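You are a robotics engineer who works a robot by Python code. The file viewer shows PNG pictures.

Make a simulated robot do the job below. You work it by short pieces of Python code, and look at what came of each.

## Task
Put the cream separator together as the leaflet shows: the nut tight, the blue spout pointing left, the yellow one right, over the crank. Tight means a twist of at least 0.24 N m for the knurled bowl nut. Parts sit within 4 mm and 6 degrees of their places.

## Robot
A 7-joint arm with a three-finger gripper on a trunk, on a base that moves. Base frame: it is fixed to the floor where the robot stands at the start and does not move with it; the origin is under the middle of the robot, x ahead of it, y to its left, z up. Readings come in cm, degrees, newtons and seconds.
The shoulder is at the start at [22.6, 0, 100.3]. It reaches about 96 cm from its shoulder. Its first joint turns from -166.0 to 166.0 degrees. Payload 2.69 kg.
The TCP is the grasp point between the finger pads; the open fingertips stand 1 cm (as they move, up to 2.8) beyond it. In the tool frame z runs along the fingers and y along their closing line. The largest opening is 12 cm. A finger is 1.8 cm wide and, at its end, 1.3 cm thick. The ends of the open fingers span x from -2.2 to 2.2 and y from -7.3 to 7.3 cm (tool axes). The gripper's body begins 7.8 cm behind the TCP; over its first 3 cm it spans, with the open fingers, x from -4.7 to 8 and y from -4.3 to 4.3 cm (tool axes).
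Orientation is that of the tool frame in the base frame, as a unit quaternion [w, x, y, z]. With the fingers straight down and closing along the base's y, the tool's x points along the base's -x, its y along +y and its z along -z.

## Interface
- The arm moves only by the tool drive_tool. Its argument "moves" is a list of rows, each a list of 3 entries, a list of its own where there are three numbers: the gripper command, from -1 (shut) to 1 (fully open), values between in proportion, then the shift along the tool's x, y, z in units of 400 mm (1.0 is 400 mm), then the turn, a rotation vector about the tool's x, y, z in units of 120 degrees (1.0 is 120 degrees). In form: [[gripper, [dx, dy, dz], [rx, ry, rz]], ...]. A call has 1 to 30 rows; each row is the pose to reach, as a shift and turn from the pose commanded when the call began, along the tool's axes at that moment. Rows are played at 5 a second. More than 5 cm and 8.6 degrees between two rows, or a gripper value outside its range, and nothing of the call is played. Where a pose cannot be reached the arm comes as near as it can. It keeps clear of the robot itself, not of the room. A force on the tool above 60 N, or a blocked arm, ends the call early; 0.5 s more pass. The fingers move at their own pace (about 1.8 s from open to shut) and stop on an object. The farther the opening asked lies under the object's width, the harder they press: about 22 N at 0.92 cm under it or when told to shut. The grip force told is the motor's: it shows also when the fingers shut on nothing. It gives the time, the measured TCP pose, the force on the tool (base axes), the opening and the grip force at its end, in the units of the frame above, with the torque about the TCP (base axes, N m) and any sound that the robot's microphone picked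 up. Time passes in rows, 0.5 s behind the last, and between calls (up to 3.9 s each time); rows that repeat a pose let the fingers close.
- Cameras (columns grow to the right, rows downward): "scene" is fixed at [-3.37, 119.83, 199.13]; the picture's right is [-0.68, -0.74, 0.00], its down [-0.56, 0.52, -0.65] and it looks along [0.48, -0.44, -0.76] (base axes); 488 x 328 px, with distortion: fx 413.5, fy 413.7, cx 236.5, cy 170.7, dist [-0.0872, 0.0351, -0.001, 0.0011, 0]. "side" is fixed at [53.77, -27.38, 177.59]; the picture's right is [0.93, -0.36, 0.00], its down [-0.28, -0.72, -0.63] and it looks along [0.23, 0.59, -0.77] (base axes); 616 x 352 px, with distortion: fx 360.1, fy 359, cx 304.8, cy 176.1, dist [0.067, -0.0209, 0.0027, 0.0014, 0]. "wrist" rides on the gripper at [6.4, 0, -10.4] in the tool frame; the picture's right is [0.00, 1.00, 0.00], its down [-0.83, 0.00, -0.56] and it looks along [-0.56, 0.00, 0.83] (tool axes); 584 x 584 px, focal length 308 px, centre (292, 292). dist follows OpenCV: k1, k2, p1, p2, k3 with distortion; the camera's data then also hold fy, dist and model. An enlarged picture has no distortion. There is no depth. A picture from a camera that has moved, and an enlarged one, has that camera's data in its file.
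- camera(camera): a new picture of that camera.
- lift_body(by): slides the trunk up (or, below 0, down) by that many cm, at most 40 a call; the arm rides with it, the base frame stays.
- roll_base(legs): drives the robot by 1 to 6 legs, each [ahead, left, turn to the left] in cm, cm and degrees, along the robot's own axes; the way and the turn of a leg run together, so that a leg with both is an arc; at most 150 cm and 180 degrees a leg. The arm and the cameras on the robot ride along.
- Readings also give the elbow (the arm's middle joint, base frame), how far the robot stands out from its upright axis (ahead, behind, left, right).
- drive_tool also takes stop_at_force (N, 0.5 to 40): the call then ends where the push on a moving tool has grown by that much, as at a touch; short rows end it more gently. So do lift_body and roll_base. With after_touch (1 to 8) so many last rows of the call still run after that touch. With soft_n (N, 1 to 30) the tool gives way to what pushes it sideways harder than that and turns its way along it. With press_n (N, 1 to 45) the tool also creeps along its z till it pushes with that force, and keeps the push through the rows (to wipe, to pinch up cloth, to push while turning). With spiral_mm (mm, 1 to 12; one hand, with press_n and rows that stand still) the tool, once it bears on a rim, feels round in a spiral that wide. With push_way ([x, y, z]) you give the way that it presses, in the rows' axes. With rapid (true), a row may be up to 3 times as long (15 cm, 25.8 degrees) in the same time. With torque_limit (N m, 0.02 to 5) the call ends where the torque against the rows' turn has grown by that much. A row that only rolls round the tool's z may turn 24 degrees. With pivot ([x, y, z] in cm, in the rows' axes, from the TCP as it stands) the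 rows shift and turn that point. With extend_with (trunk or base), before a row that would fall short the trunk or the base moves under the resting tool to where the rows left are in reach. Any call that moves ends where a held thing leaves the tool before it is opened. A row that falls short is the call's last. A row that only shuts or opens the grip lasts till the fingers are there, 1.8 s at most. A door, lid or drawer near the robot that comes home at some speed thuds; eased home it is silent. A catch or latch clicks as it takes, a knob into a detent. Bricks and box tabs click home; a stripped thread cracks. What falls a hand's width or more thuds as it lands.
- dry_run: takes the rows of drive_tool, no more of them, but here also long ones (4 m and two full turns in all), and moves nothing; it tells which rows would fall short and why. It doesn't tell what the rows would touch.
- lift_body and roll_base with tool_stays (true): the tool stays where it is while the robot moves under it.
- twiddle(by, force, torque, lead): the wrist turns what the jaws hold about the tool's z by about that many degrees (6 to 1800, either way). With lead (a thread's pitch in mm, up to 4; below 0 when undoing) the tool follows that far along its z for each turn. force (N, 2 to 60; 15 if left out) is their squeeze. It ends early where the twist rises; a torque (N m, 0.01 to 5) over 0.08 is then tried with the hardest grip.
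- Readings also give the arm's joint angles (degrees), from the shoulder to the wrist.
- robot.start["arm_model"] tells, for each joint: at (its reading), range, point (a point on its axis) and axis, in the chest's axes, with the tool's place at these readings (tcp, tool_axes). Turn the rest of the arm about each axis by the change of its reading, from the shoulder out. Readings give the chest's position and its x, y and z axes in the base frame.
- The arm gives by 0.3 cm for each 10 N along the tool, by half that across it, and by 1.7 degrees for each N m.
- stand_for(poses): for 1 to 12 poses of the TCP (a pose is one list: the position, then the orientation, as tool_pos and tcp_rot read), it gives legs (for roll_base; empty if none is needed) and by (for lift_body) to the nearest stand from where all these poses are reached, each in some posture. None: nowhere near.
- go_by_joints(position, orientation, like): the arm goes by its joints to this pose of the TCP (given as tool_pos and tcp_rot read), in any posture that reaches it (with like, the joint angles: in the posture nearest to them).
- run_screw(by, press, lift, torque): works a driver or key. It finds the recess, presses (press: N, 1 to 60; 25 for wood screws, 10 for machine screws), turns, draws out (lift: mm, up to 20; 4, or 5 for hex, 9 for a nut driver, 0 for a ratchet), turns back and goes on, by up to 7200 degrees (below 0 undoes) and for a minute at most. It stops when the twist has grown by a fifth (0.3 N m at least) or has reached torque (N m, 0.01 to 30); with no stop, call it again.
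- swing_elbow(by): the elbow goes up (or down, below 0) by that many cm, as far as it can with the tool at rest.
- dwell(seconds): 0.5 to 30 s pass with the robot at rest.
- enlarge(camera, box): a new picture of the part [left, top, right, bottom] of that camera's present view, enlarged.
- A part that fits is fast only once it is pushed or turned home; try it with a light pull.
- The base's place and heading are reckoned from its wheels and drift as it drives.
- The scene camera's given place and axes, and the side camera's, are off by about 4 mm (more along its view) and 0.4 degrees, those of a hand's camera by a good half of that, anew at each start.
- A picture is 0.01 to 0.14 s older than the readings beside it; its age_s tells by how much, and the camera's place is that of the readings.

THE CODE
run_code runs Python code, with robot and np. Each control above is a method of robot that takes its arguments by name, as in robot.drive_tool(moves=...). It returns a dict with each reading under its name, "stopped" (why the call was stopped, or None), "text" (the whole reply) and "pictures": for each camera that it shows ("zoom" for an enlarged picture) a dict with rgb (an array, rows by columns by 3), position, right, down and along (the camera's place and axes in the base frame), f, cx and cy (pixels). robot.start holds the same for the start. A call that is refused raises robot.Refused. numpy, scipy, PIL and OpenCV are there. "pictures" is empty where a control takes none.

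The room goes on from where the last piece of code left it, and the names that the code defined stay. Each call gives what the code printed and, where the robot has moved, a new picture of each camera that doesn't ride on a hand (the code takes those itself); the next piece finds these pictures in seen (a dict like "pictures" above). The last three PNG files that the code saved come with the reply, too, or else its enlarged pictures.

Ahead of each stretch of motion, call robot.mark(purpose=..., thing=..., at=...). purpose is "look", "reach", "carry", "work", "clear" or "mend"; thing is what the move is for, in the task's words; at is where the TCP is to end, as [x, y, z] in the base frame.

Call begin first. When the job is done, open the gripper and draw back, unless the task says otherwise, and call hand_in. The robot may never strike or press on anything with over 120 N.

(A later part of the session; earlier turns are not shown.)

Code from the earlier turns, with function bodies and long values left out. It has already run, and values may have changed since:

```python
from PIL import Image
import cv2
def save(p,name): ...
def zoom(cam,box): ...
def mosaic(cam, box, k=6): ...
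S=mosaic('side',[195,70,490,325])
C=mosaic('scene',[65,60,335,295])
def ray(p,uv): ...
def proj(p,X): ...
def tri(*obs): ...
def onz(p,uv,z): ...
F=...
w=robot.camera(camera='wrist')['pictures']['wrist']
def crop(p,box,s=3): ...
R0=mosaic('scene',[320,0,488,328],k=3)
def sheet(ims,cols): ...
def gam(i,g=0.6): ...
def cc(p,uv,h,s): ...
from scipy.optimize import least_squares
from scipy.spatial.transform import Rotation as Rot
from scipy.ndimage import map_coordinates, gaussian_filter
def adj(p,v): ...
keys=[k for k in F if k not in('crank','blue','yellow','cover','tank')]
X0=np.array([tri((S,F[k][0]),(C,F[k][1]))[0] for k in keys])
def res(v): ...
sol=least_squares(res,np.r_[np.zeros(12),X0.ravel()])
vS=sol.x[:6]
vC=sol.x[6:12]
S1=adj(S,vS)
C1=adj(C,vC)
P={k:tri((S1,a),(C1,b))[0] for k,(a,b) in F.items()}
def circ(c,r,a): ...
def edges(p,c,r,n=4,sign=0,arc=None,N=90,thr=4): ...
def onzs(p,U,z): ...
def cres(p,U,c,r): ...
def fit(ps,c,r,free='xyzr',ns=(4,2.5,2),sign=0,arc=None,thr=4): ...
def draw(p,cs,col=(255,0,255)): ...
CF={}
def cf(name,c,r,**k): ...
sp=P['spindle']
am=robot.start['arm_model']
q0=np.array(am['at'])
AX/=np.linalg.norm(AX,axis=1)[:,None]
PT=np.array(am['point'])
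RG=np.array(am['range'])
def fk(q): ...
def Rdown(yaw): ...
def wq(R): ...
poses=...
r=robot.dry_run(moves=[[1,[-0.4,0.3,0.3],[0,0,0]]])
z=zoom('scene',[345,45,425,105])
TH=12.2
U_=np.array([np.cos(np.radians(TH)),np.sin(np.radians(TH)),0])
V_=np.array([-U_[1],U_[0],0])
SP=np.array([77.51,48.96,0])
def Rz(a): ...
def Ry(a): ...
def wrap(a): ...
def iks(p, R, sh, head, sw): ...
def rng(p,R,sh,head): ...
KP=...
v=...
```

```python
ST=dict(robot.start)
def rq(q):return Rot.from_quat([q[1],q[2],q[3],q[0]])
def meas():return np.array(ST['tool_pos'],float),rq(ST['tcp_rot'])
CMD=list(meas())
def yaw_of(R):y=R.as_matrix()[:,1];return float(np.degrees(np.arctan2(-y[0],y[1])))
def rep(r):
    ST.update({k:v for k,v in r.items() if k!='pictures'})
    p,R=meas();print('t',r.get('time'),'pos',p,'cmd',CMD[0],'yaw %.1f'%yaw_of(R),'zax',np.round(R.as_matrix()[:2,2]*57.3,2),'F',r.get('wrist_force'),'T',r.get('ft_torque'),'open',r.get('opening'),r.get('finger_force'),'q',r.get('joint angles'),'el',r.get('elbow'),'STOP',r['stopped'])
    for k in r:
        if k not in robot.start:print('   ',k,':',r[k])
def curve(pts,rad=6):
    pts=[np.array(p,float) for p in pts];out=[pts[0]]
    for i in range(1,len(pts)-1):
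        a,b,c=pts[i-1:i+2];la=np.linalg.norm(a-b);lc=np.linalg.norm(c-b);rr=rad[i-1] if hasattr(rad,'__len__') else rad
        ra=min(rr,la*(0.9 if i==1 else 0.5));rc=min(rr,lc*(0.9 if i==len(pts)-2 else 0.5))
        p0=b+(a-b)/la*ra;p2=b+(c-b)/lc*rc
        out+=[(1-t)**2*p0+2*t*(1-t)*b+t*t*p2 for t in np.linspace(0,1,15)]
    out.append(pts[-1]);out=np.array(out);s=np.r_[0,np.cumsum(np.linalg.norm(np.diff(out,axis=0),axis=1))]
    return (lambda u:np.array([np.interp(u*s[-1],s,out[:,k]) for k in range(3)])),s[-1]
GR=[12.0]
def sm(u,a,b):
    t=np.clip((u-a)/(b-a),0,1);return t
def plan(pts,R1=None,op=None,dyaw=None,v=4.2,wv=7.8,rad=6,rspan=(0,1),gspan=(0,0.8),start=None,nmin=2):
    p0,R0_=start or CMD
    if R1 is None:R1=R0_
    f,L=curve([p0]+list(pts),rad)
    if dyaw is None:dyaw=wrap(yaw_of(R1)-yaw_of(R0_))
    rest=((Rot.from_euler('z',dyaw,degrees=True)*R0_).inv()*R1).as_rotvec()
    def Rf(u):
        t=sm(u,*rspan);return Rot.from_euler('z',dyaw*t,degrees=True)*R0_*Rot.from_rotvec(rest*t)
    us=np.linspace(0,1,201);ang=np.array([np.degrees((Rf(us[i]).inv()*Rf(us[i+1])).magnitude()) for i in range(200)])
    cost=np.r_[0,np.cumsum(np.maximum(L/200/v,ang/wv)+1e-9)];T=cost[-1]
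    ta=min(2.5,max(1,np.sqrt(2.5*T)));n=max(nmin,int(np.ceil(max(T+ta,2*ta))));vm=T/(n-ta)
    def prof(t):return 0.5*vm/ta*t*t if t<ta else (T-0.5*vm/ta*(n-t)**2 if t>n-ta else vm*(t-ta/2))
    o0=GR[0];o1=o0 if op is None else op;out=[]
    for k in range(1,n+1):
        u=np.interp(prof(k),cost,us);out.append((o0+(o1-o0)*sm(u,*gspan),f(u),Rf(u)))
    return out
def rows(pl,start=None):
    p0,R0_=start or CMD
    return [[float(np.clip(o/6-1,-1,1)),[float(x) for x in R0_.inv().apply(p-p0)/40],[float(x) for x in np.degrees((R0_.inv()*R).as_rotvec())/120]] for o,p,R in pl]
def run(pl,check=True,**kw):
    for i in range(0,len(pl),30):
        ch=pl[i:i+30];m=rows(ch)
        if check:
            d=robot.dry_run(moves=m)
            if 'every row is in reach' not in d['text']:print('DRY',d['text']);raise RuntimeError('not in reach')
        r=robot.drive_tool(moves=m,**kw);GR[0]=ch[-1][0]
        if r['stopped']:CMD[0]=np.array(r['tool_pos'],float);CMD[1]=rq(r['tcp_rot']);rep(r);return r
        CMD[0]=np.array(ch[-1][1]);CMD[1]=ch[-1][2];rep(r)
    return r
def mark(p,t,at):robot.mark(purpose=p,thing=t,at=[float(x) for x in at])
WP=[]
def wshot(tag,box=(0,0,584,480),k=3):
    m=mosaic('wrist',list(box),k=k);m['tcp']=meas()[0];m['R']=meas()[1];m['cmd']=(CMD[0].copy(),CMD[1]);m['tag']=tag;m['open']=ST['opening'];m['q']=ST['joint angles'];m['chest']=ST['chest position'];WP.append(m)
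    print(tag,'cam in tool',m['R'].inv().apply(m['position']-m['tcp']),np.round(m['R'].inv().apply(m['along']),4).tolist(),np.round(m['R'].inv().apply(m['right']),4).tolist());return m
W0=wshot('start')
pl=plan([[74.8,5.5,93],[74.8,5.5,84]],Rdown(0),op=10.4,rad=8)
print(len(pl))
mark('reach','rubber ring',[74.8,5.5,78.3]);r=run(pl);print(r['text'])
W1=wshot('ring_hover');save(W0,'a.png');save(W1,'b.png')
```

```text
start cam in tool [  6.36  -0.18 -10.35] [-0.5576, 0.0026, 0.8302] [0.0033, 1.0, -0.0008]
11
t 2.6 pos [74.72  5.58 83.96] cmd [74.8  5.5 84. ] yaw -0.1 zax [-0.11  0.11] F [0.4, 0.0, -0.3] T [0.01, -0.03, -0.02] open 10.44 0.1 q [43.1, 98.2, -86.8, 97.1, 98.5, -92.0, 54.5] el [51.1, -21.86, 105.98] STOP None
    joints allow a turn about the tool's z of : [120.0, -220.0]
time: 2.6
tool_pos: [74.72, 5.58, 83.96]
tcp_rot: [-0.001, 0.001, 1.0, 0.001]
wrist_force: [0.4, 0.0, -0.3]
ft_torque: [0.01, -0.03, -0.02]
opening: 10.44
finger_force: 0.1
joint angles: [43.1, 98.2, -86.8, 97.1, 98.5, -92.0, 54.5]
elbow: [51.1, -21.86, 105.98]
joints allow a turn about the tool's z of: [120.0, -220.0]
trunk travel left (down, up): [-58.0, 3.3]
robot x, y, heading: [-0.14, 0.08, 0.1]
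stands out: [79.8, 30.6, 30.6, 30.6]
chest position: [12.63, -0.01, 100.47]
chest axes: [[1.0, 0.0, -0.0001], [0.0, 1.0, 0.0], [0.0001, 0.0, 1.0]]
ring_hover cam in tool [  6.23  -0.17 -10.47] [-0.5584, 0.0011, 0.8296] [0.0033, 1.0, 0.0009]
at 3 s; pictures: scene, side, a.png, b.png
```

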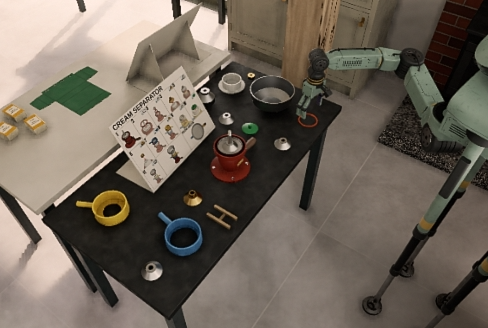

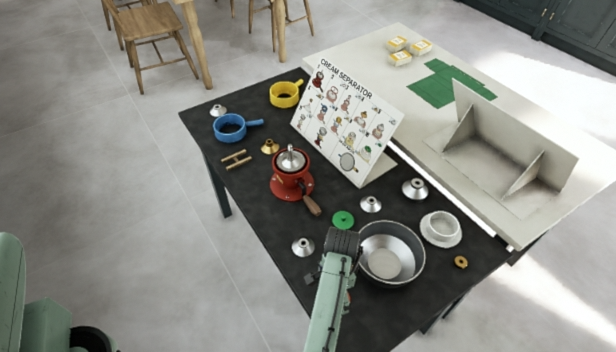

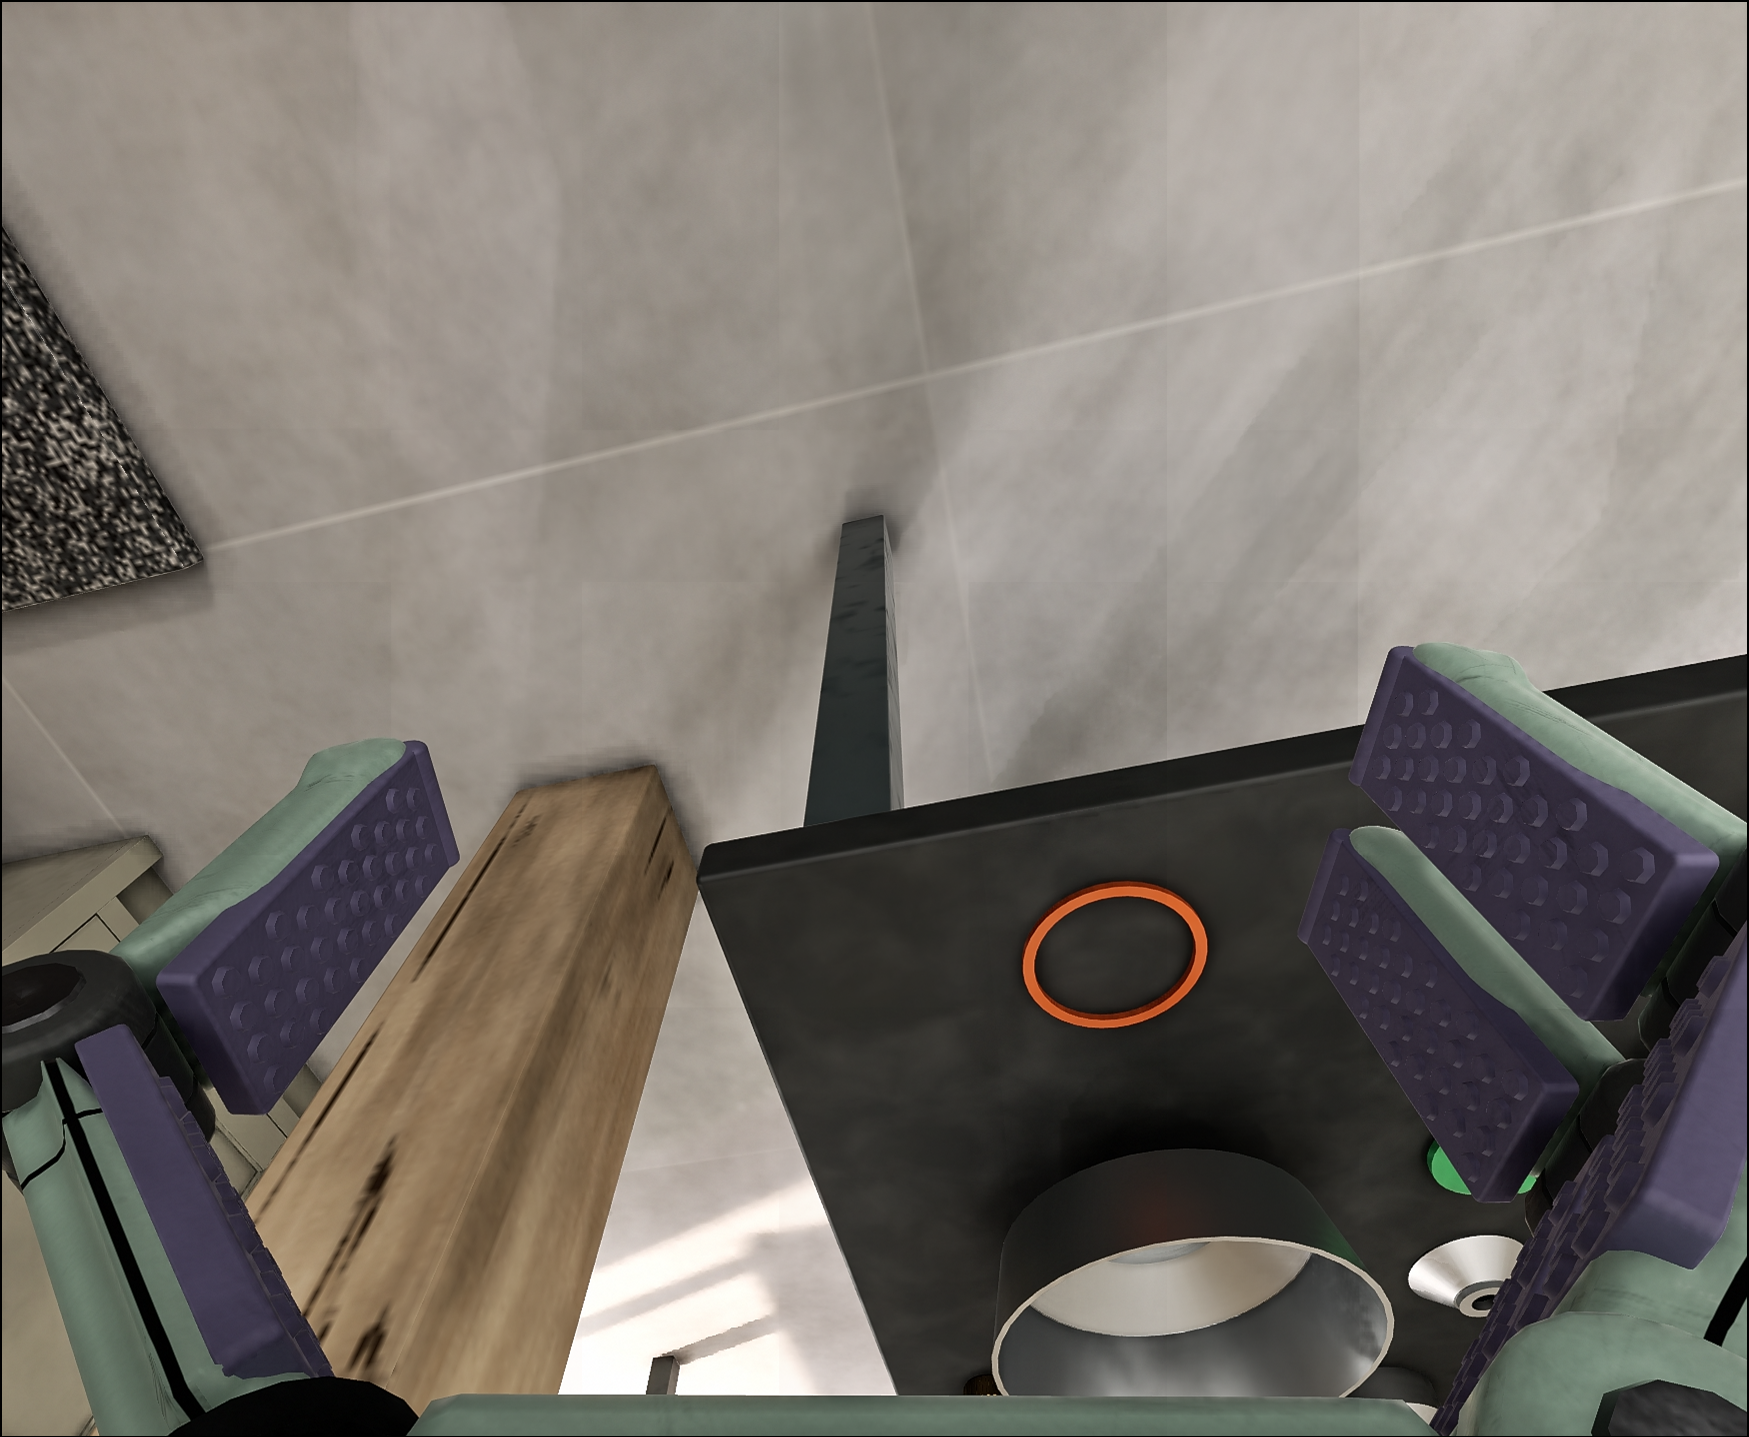

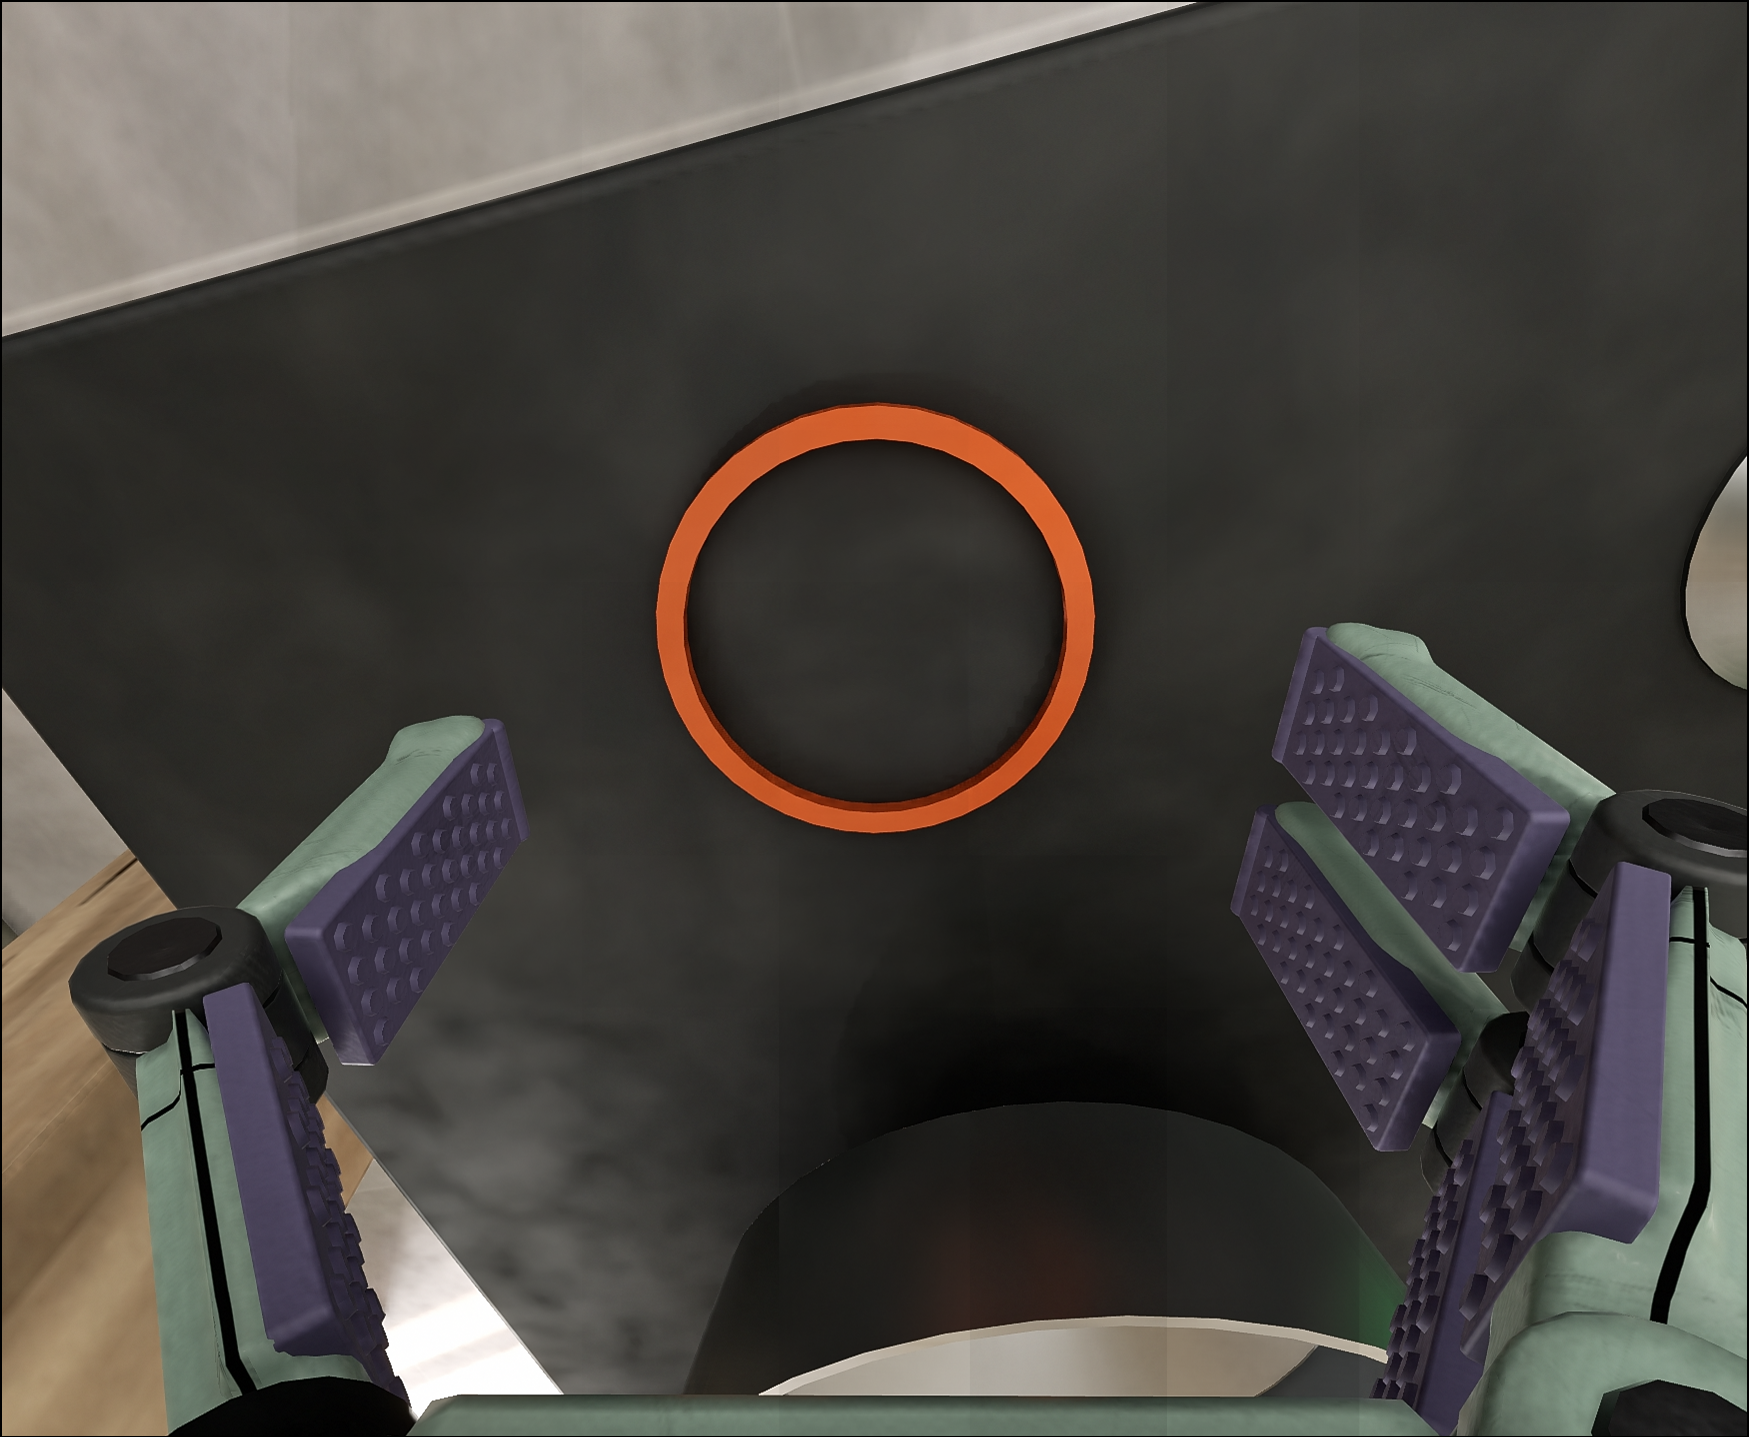

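```python
for m in WP:print(m['position'],m['cmd'][1].inv().apply(m['position']-m['cmd'][0]),m['f'],m['cx'],m['cy'],np.round(m['along'],4).tolist(),np.round(m['right'],4).tolist())
v,e,E=fit([W1],CF['ring_out'][0][:3],4.26,free='xyz',ns=(16,8,3),sign=-1);print(v,e);vo=v
v,e,E=fit([W1],v[:3],3.72,free='r',ns=(6,3),sign=1);print(v,e)
v0,e,E=fit([W0],CF['ring_out'][0][:3],4.26,free='xyz',ns=(6,3,2),sign=-1);print(v0,e)
print(onz(W0,(843,523),0),onz(W0,(884,515),0))
print([onz(C1,uv,0) for uv in[(1377,861),(1418,881),(1438,861)]],[onz(S1,uv,0) for uv in[(181,887),(225,866)]])
ims=[]
for m,pp in((W0,[(440,800),(1375,715),(1320,885)]),(W1,[(512,780),(1295,695),(1250,860)])):
    for uv in pp:ims.append(gam(cc(m,uv,80,4)['rgb']))
Image.fromarray(sheet(ims,3)).save('a.png')
```

```text
[ 47.38  -5.87 110.44] [  6.36  -0.18 -10.35] 923.7 874.5 874.5 [0.5559, 0.0026, -0.8313] [-0.0033, 1.0, 0.0008]
[68.51  5.4  94.44] [  6.29  -0.1  -10.44] 923.7 874.5 874.5 [0.5567, 0.0016, -0.8307] [-0.0013, 1.0, 0.0011]
[74.89  5.44 76.88  4.26] 0.004594779756581069
[74.89  5.44 76.88  3.74] 0.004013486760447549
[74.75  5.48 76.71  4.26] 0.011502637578511887
[72.77 -9.3   0.  ] [71.88 -4.61  0.  ]
[array([76.62, -3.73,  0.  ]), array([72.12, -4.92,  0.  ]), array([72.38, -8.31,  0.  ])] [array([50.7 , 96.31,  0.  ]), array([55.28, 97.14,  0.  ])]
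at 3 s; pictures: a.png
```

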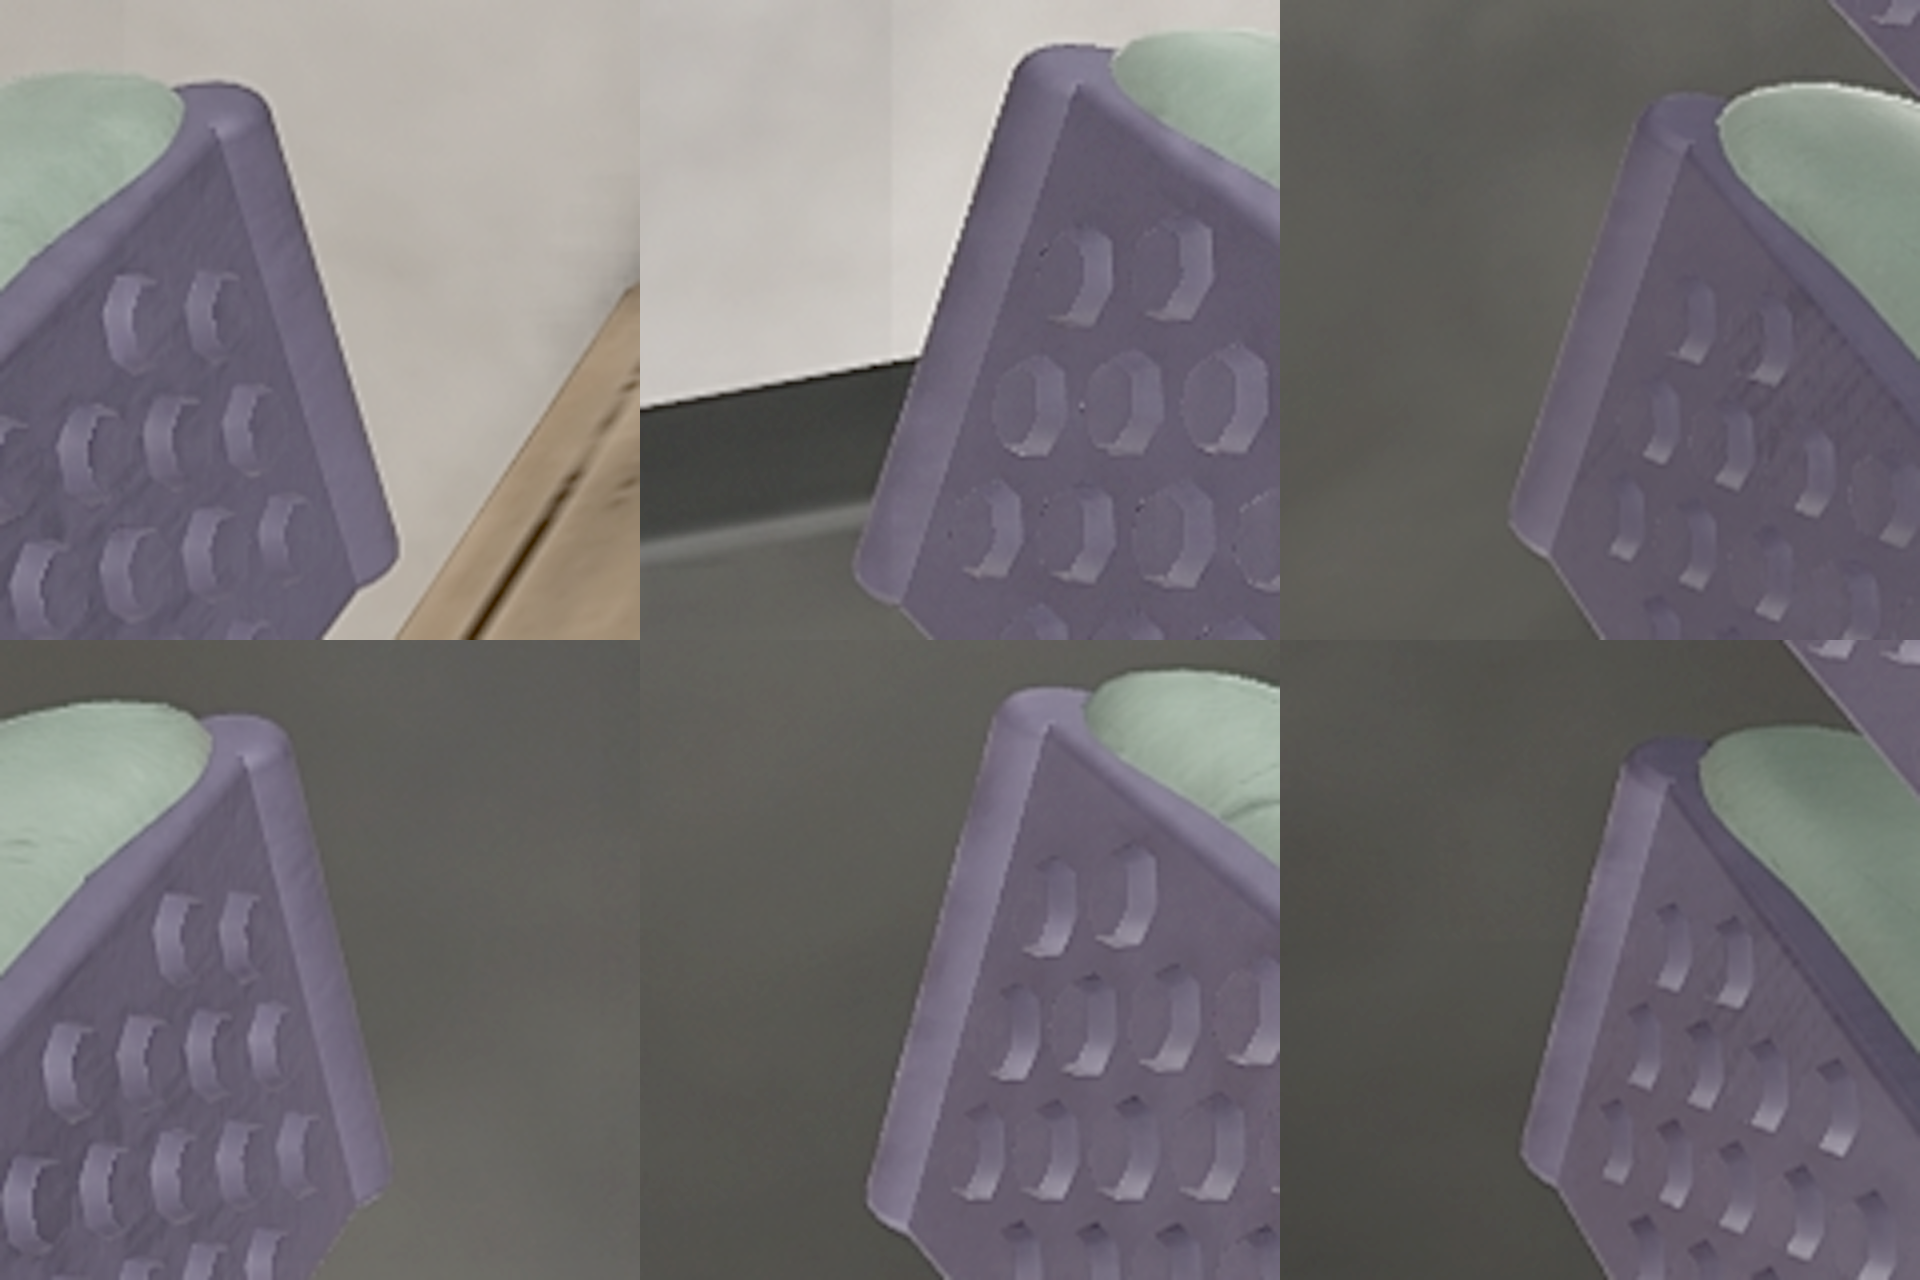

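```python
FT={0:(12.03,np.array([[425.7,741],[460.7,860],[1390.5,646],[1347.5,778.7],[1331.2,828.2],[1296.7,936.7]])),
    1:(10.44,np.array([[503.5,719],[530.7,835.5],[1305.2,626.7],[1270.7,756.2],[1256.5,805],[1229.7,910.5]]))}
def tips(op,z):return np.array([[.9,-op/2,z],[-.9,-op/2,z],[2.2,op/2,z],[.4,op/2,z],[-.4,op/2,z],[-2.2,op/2,z]])
CT0={'position':np.array([6.31,-0.16,-10.41])}
al=np.array([-0.558,0.0018,0.8299]);al/=np.linalg.norm(al);rt=np.array([0.003,1,0]);rt-=al*(rt@al);rt/=np.linalg.norm(rt);CT0.update(along=al,right=rt,down=np.cross(al,rt))
def toolcam(m,vW):
    q=dict(m);q.update(CT0);return adj(q,vW)
def worldcam(m,vW,p,R):
    q=toolcam(m,vW);q['position']=p+R.apply(q['position'])
    for k in('right','down','along'):q[k]=R.apply(q[k])
    return q
def f(v):
    return np.r_[v[:3]/0.25,v[3:6]/0.2,(proj(toolcam(W0,v[:6]),tips(12.03+v[7],0.97))-FT[0][1]).ravel()/2,(proj(toolcam(W1,v[:6]),tips(10.44+v[7],v[6]))-FT[1][1]).ravel()/2,(v[7]-0.05)/0.05]
s=least_squares(f,np.r_[np.zeros(6),1.5,0]);print(s.x,s.fun);vW=s.x[:6]
for m in WP:
    q=worldcam(m,vW,*m['cmd']);v,e,E=fit([q],vo[:3],4.26,free='xyz',ns=(16,8,3),sign=-1);print(v,e)
```

```text
[-0.19 -0.08  0.52  0.03  0.08  0.03  1.61  0.02] [-0.74 -0.33  2.1   0.14  0.4   0.15 -0.15  0.17 -0.4  -0.73  0.06  0.1   0.21 -0.33 -0.05  0.87  0.3  -1.19  0.11  0.79  0.16 -0.42 -0.3   0.76
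 -0.12 -0.13  0.22  0.73 -0.03 -0.96 -0.5 ]
[74.99  5.36 76.19  4.26] 0.012720078924709721
[75.06  5.28 76.33  4.26] 0.0038793375991286183
at 3 s; pictures: none, as the robot has not moved
```

```python
def ext(op,L=6.77,h0=1.39):return 2.8-L+np.sqrt(L*L-(op/2-h0)**2)
q=worldcam(W1,vW,*W1['cmd']);v,e,E=fit([q],v[:3],4.26,free='xyz',ns=(6,3),sign=-1)
vb,e,E=fit([q],v[:3]-[0,0,0.4],3.74,free='z',ns=(4,3),arc=(120,240));print('thick',v[2]-vb[2],e)
pl=plan([[75.0,5.33,78.45]],Rdown(0),op=9.5,v=2.5)
r=run(pl)
W2=wshot('ring_low');save(W2,'a.png')
q=toolcam(W2,vW)
def Tcam(m):return worldcam(m,vW,np.zeros(3),Rdown(0))   # frame at the TCP, z up, x=-tool x
v,e,E=fit([Tcam(W2)],np.array([0,0,-2.1]),4.26,free='xyz',ns=(20,8,3),sign=-1);print(v,e)
```

```text
thick 0.4111509297928393 0.005670987006727968
t 4.0 pos [74.94  5.46 78.4 ] cmd [75.    5.33 78.45] yaw -0.1 zax [-0.11  0.11] F [-0.6, 0.1, -0.8] T [-0.01, 0.02, 0.03] open 9.61 0.0 q [43.1, 94.2, -91.6, 97.8, 94.0, -87.7, 54.7] el [51.21, -22.0, 103.4] STOP None
    joints allow a turn about the tool's z of : [120.0, -220.0]
ring_low cam in tool [  6.28  -0.23 -10.43] [-0.558, 0.0029, 0.8298] [0.0057, 1.0, 0.0004]
[ 0.11 -0.09 -2.1   4.26] 0.00536472992605308
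at 4 s; pictures: scene, side, a.png
```

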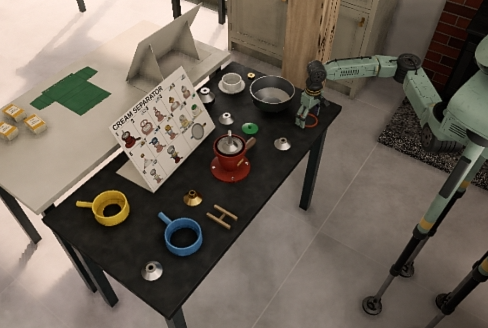

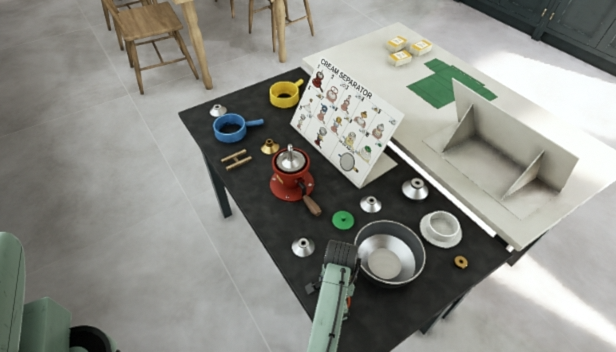

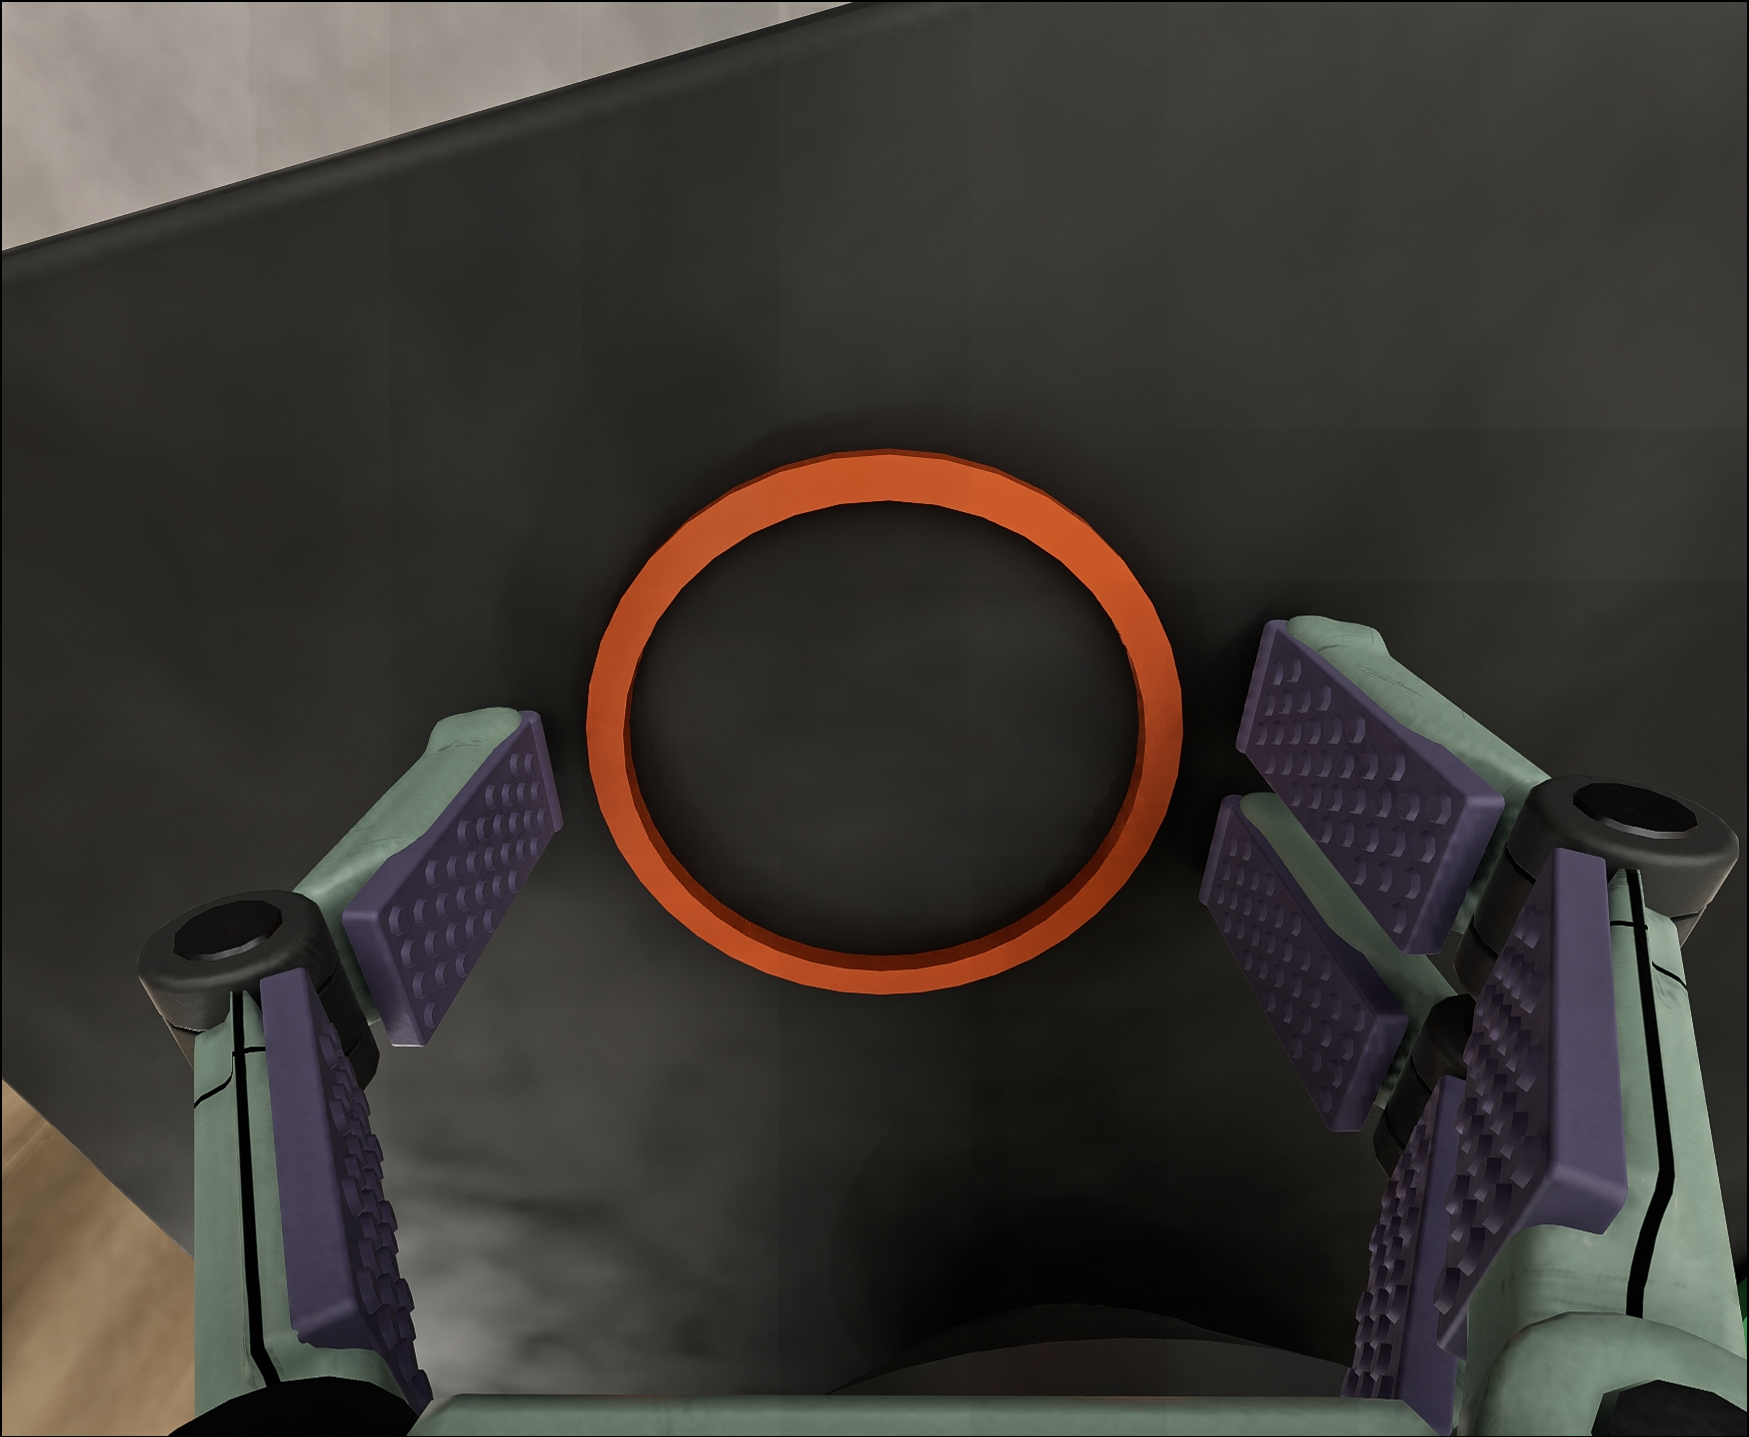

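```python
def hold(op,n):return [(op,CMD[0].copy(),CMD[1])]*n
p=np.array([75.09,5.26,78.22])
r=run([(9.0,p,Rdown(0)),(7.85,p,Rdown(0)),(7.85,p,Rdown(0))])
W3=wshot('ring_grip',box=(100,100,484,400));save(W3,'a.png')
v,e,E=fit([Tcam(W3)],np.array([0,0,-1.9]),4.26,free='xyz',ns=(12,6,3),sign=-1);print(v,e)
```

```text
t 4.8 pos [75.1   5.27 78.34] cmd [75.09  5.26 78.22] yaw -0.1 zax [0.   0.11] F [0.1, -0.8, 2.1] T [0.04, 0.01, -0.04] open 8.48 12.6 q [43.1, 94.1, -91.7, 97.5, 93.9, -87.7, 54.3] el [51.05, -21.85, 102.9] STOP None
    mean force : [-0.18, -0.06, 1.51]
    joints allow a turn about the tool's z of : [120.0, -220.0]
ring_grip cam in tool [  6.36  -0.22 -10.46] [-0.5573, 0.0028, 0.8304] [0.0048, 1.0, 0.0001]
[-0.02  0.   -2.    4.26] 0.00542172369025673
at 5 s; pictures: scene, side, a.png
```

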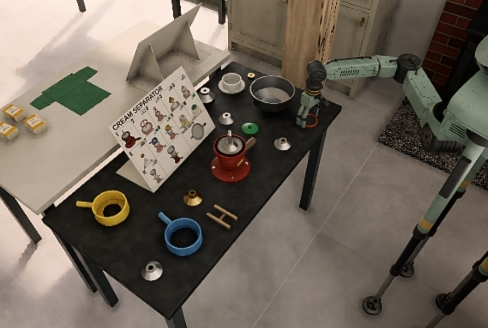

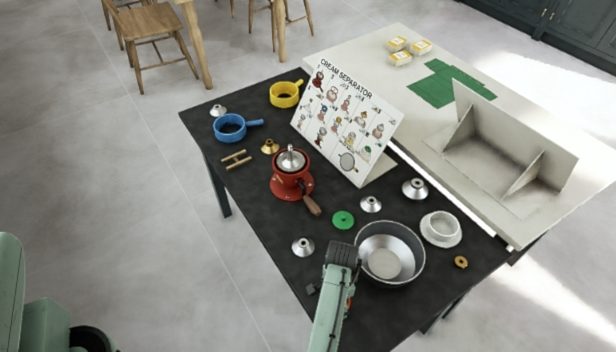

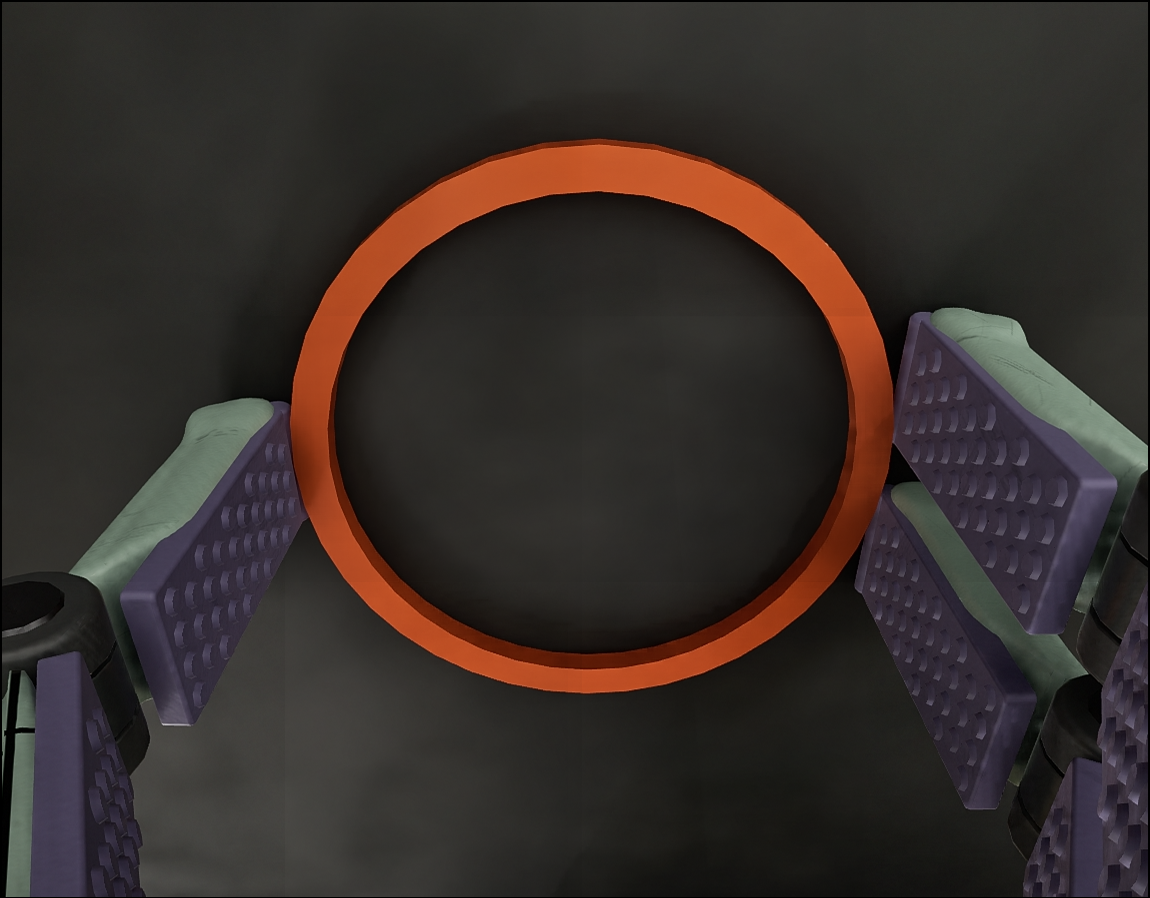

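```python
sh=np.array([20.4,38.3,0])
def dry(lst,shift=np.zeros(3)):
    pl=[(GR[0],np.array(p,float)-shift,R if isinstance(R,Rot) else Rdown(R)) for p,R in lst]
    return robot.dry_run(moves=rows(pl))['text']
hi=([77.5,49,102],0);lo=([77.5,49,90.5],0)
for k in('discC','discB','discA','brass'):
    print(k,dry([hi,lo,hi,(np.array(KP[k])+[0,0,10],0),(KP[k],0)],sh))
mark('carry','rubber ring',[77.6,48.8,91])
r=run(plan([[75.09,5.26,90],[57.2,10.4,102.5]],Rdown(0),rad=9))
m=robot.camera(camera='wrist')['pictures']['wrist'];save(m,'a.png')
```

```text
discC every row is in reach
discB every row is in reach
discA every row is in reach
brass every row is in reach
t 7.5 pos [ 57.02  10.37 102.62] cmd [ 57.2  10.4 102.5] yaw -0.1 zax [0.   0.11] F [-0.1, 0.6, 0.2] T [0.02, -0.01, -0.02] open 8.48 12.1 q [50.1, 113.8, -61.5, 116.1, 124.5, -102.3, 76.0] el [45.55, -22.86, 116.28] STOP None
    joints allow a turn about the tool's z of : [100.0, -250.0]
at 7 s; pictures: scene, side, a.png
```

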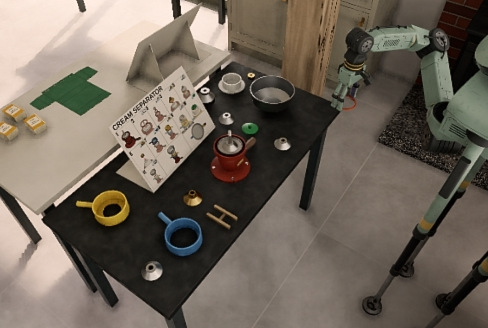

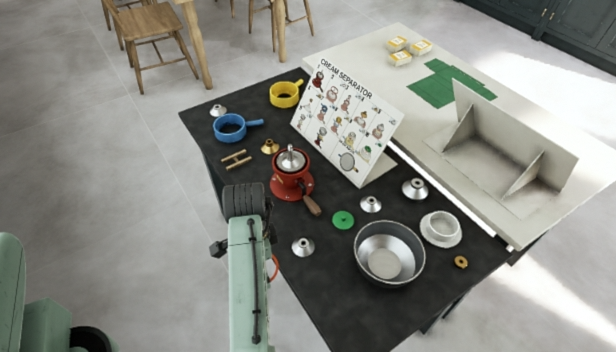

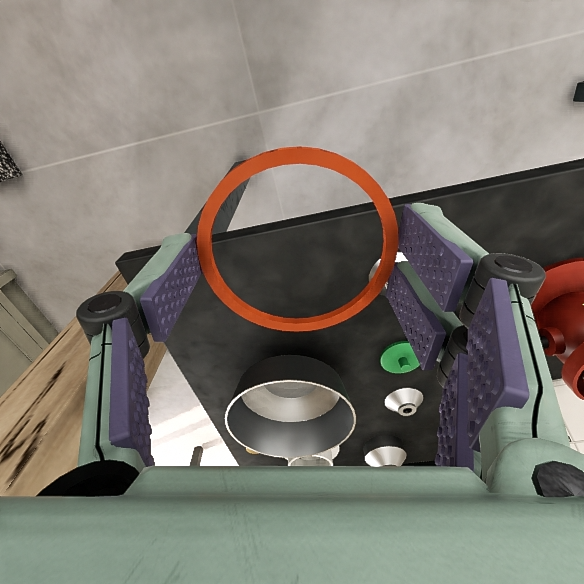

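```python
W4=wshot('before_roll')
def roll(legs,**kw):
    r=robot.roll_base(legs=legs,**kw);CMD[0]=np.array(r['tool_pos'],float);CMD[1]=Rdown(yaw_of(rq(r['tcp_rot'])));rep(r);print(r['robot x, y, heading'],r['chest position'],r['chest axes']);return r
r=roll([[20.4,38.3,0]])
W5=wshot('after_roll');save(W5,'a.png')
```

```text
before_roll cam in tool [  6.38  -0.25 -10.35] [-0.5571, 0.0011, 0.8304] [0.005, 1.0, 0.0022]
t 11.0 pos [ 76.89  47.97 102.62] cmd [ 76.89  47.97 102.62] yaw -0.3 zax [0.   0.23] F [-0.1, -0.6, 0.6] T [-0.01, -0.03, -0.01] open 8.48 12.7 q [50.1, 113.7, -61.6, 115.9, 124.4, -102.3, 75.9] el [65.85, 15.08, 116.72] STOP None
[19.74, 37.72, -0.2] [32.38, 37.8, 100.36] [[1.0, -0.0031, 0.0002], [0.0031, 1.0, 0.0005], [-0.0002, -0.0005, 1.0]]
after_roll cam in tool [  6.43  -0.2  -10.35] [-0.5565, 0.0019, 0.8309] [0.0054, 1.0, 0.0013]
at 11 s; pictures: scene, side, a.png
```

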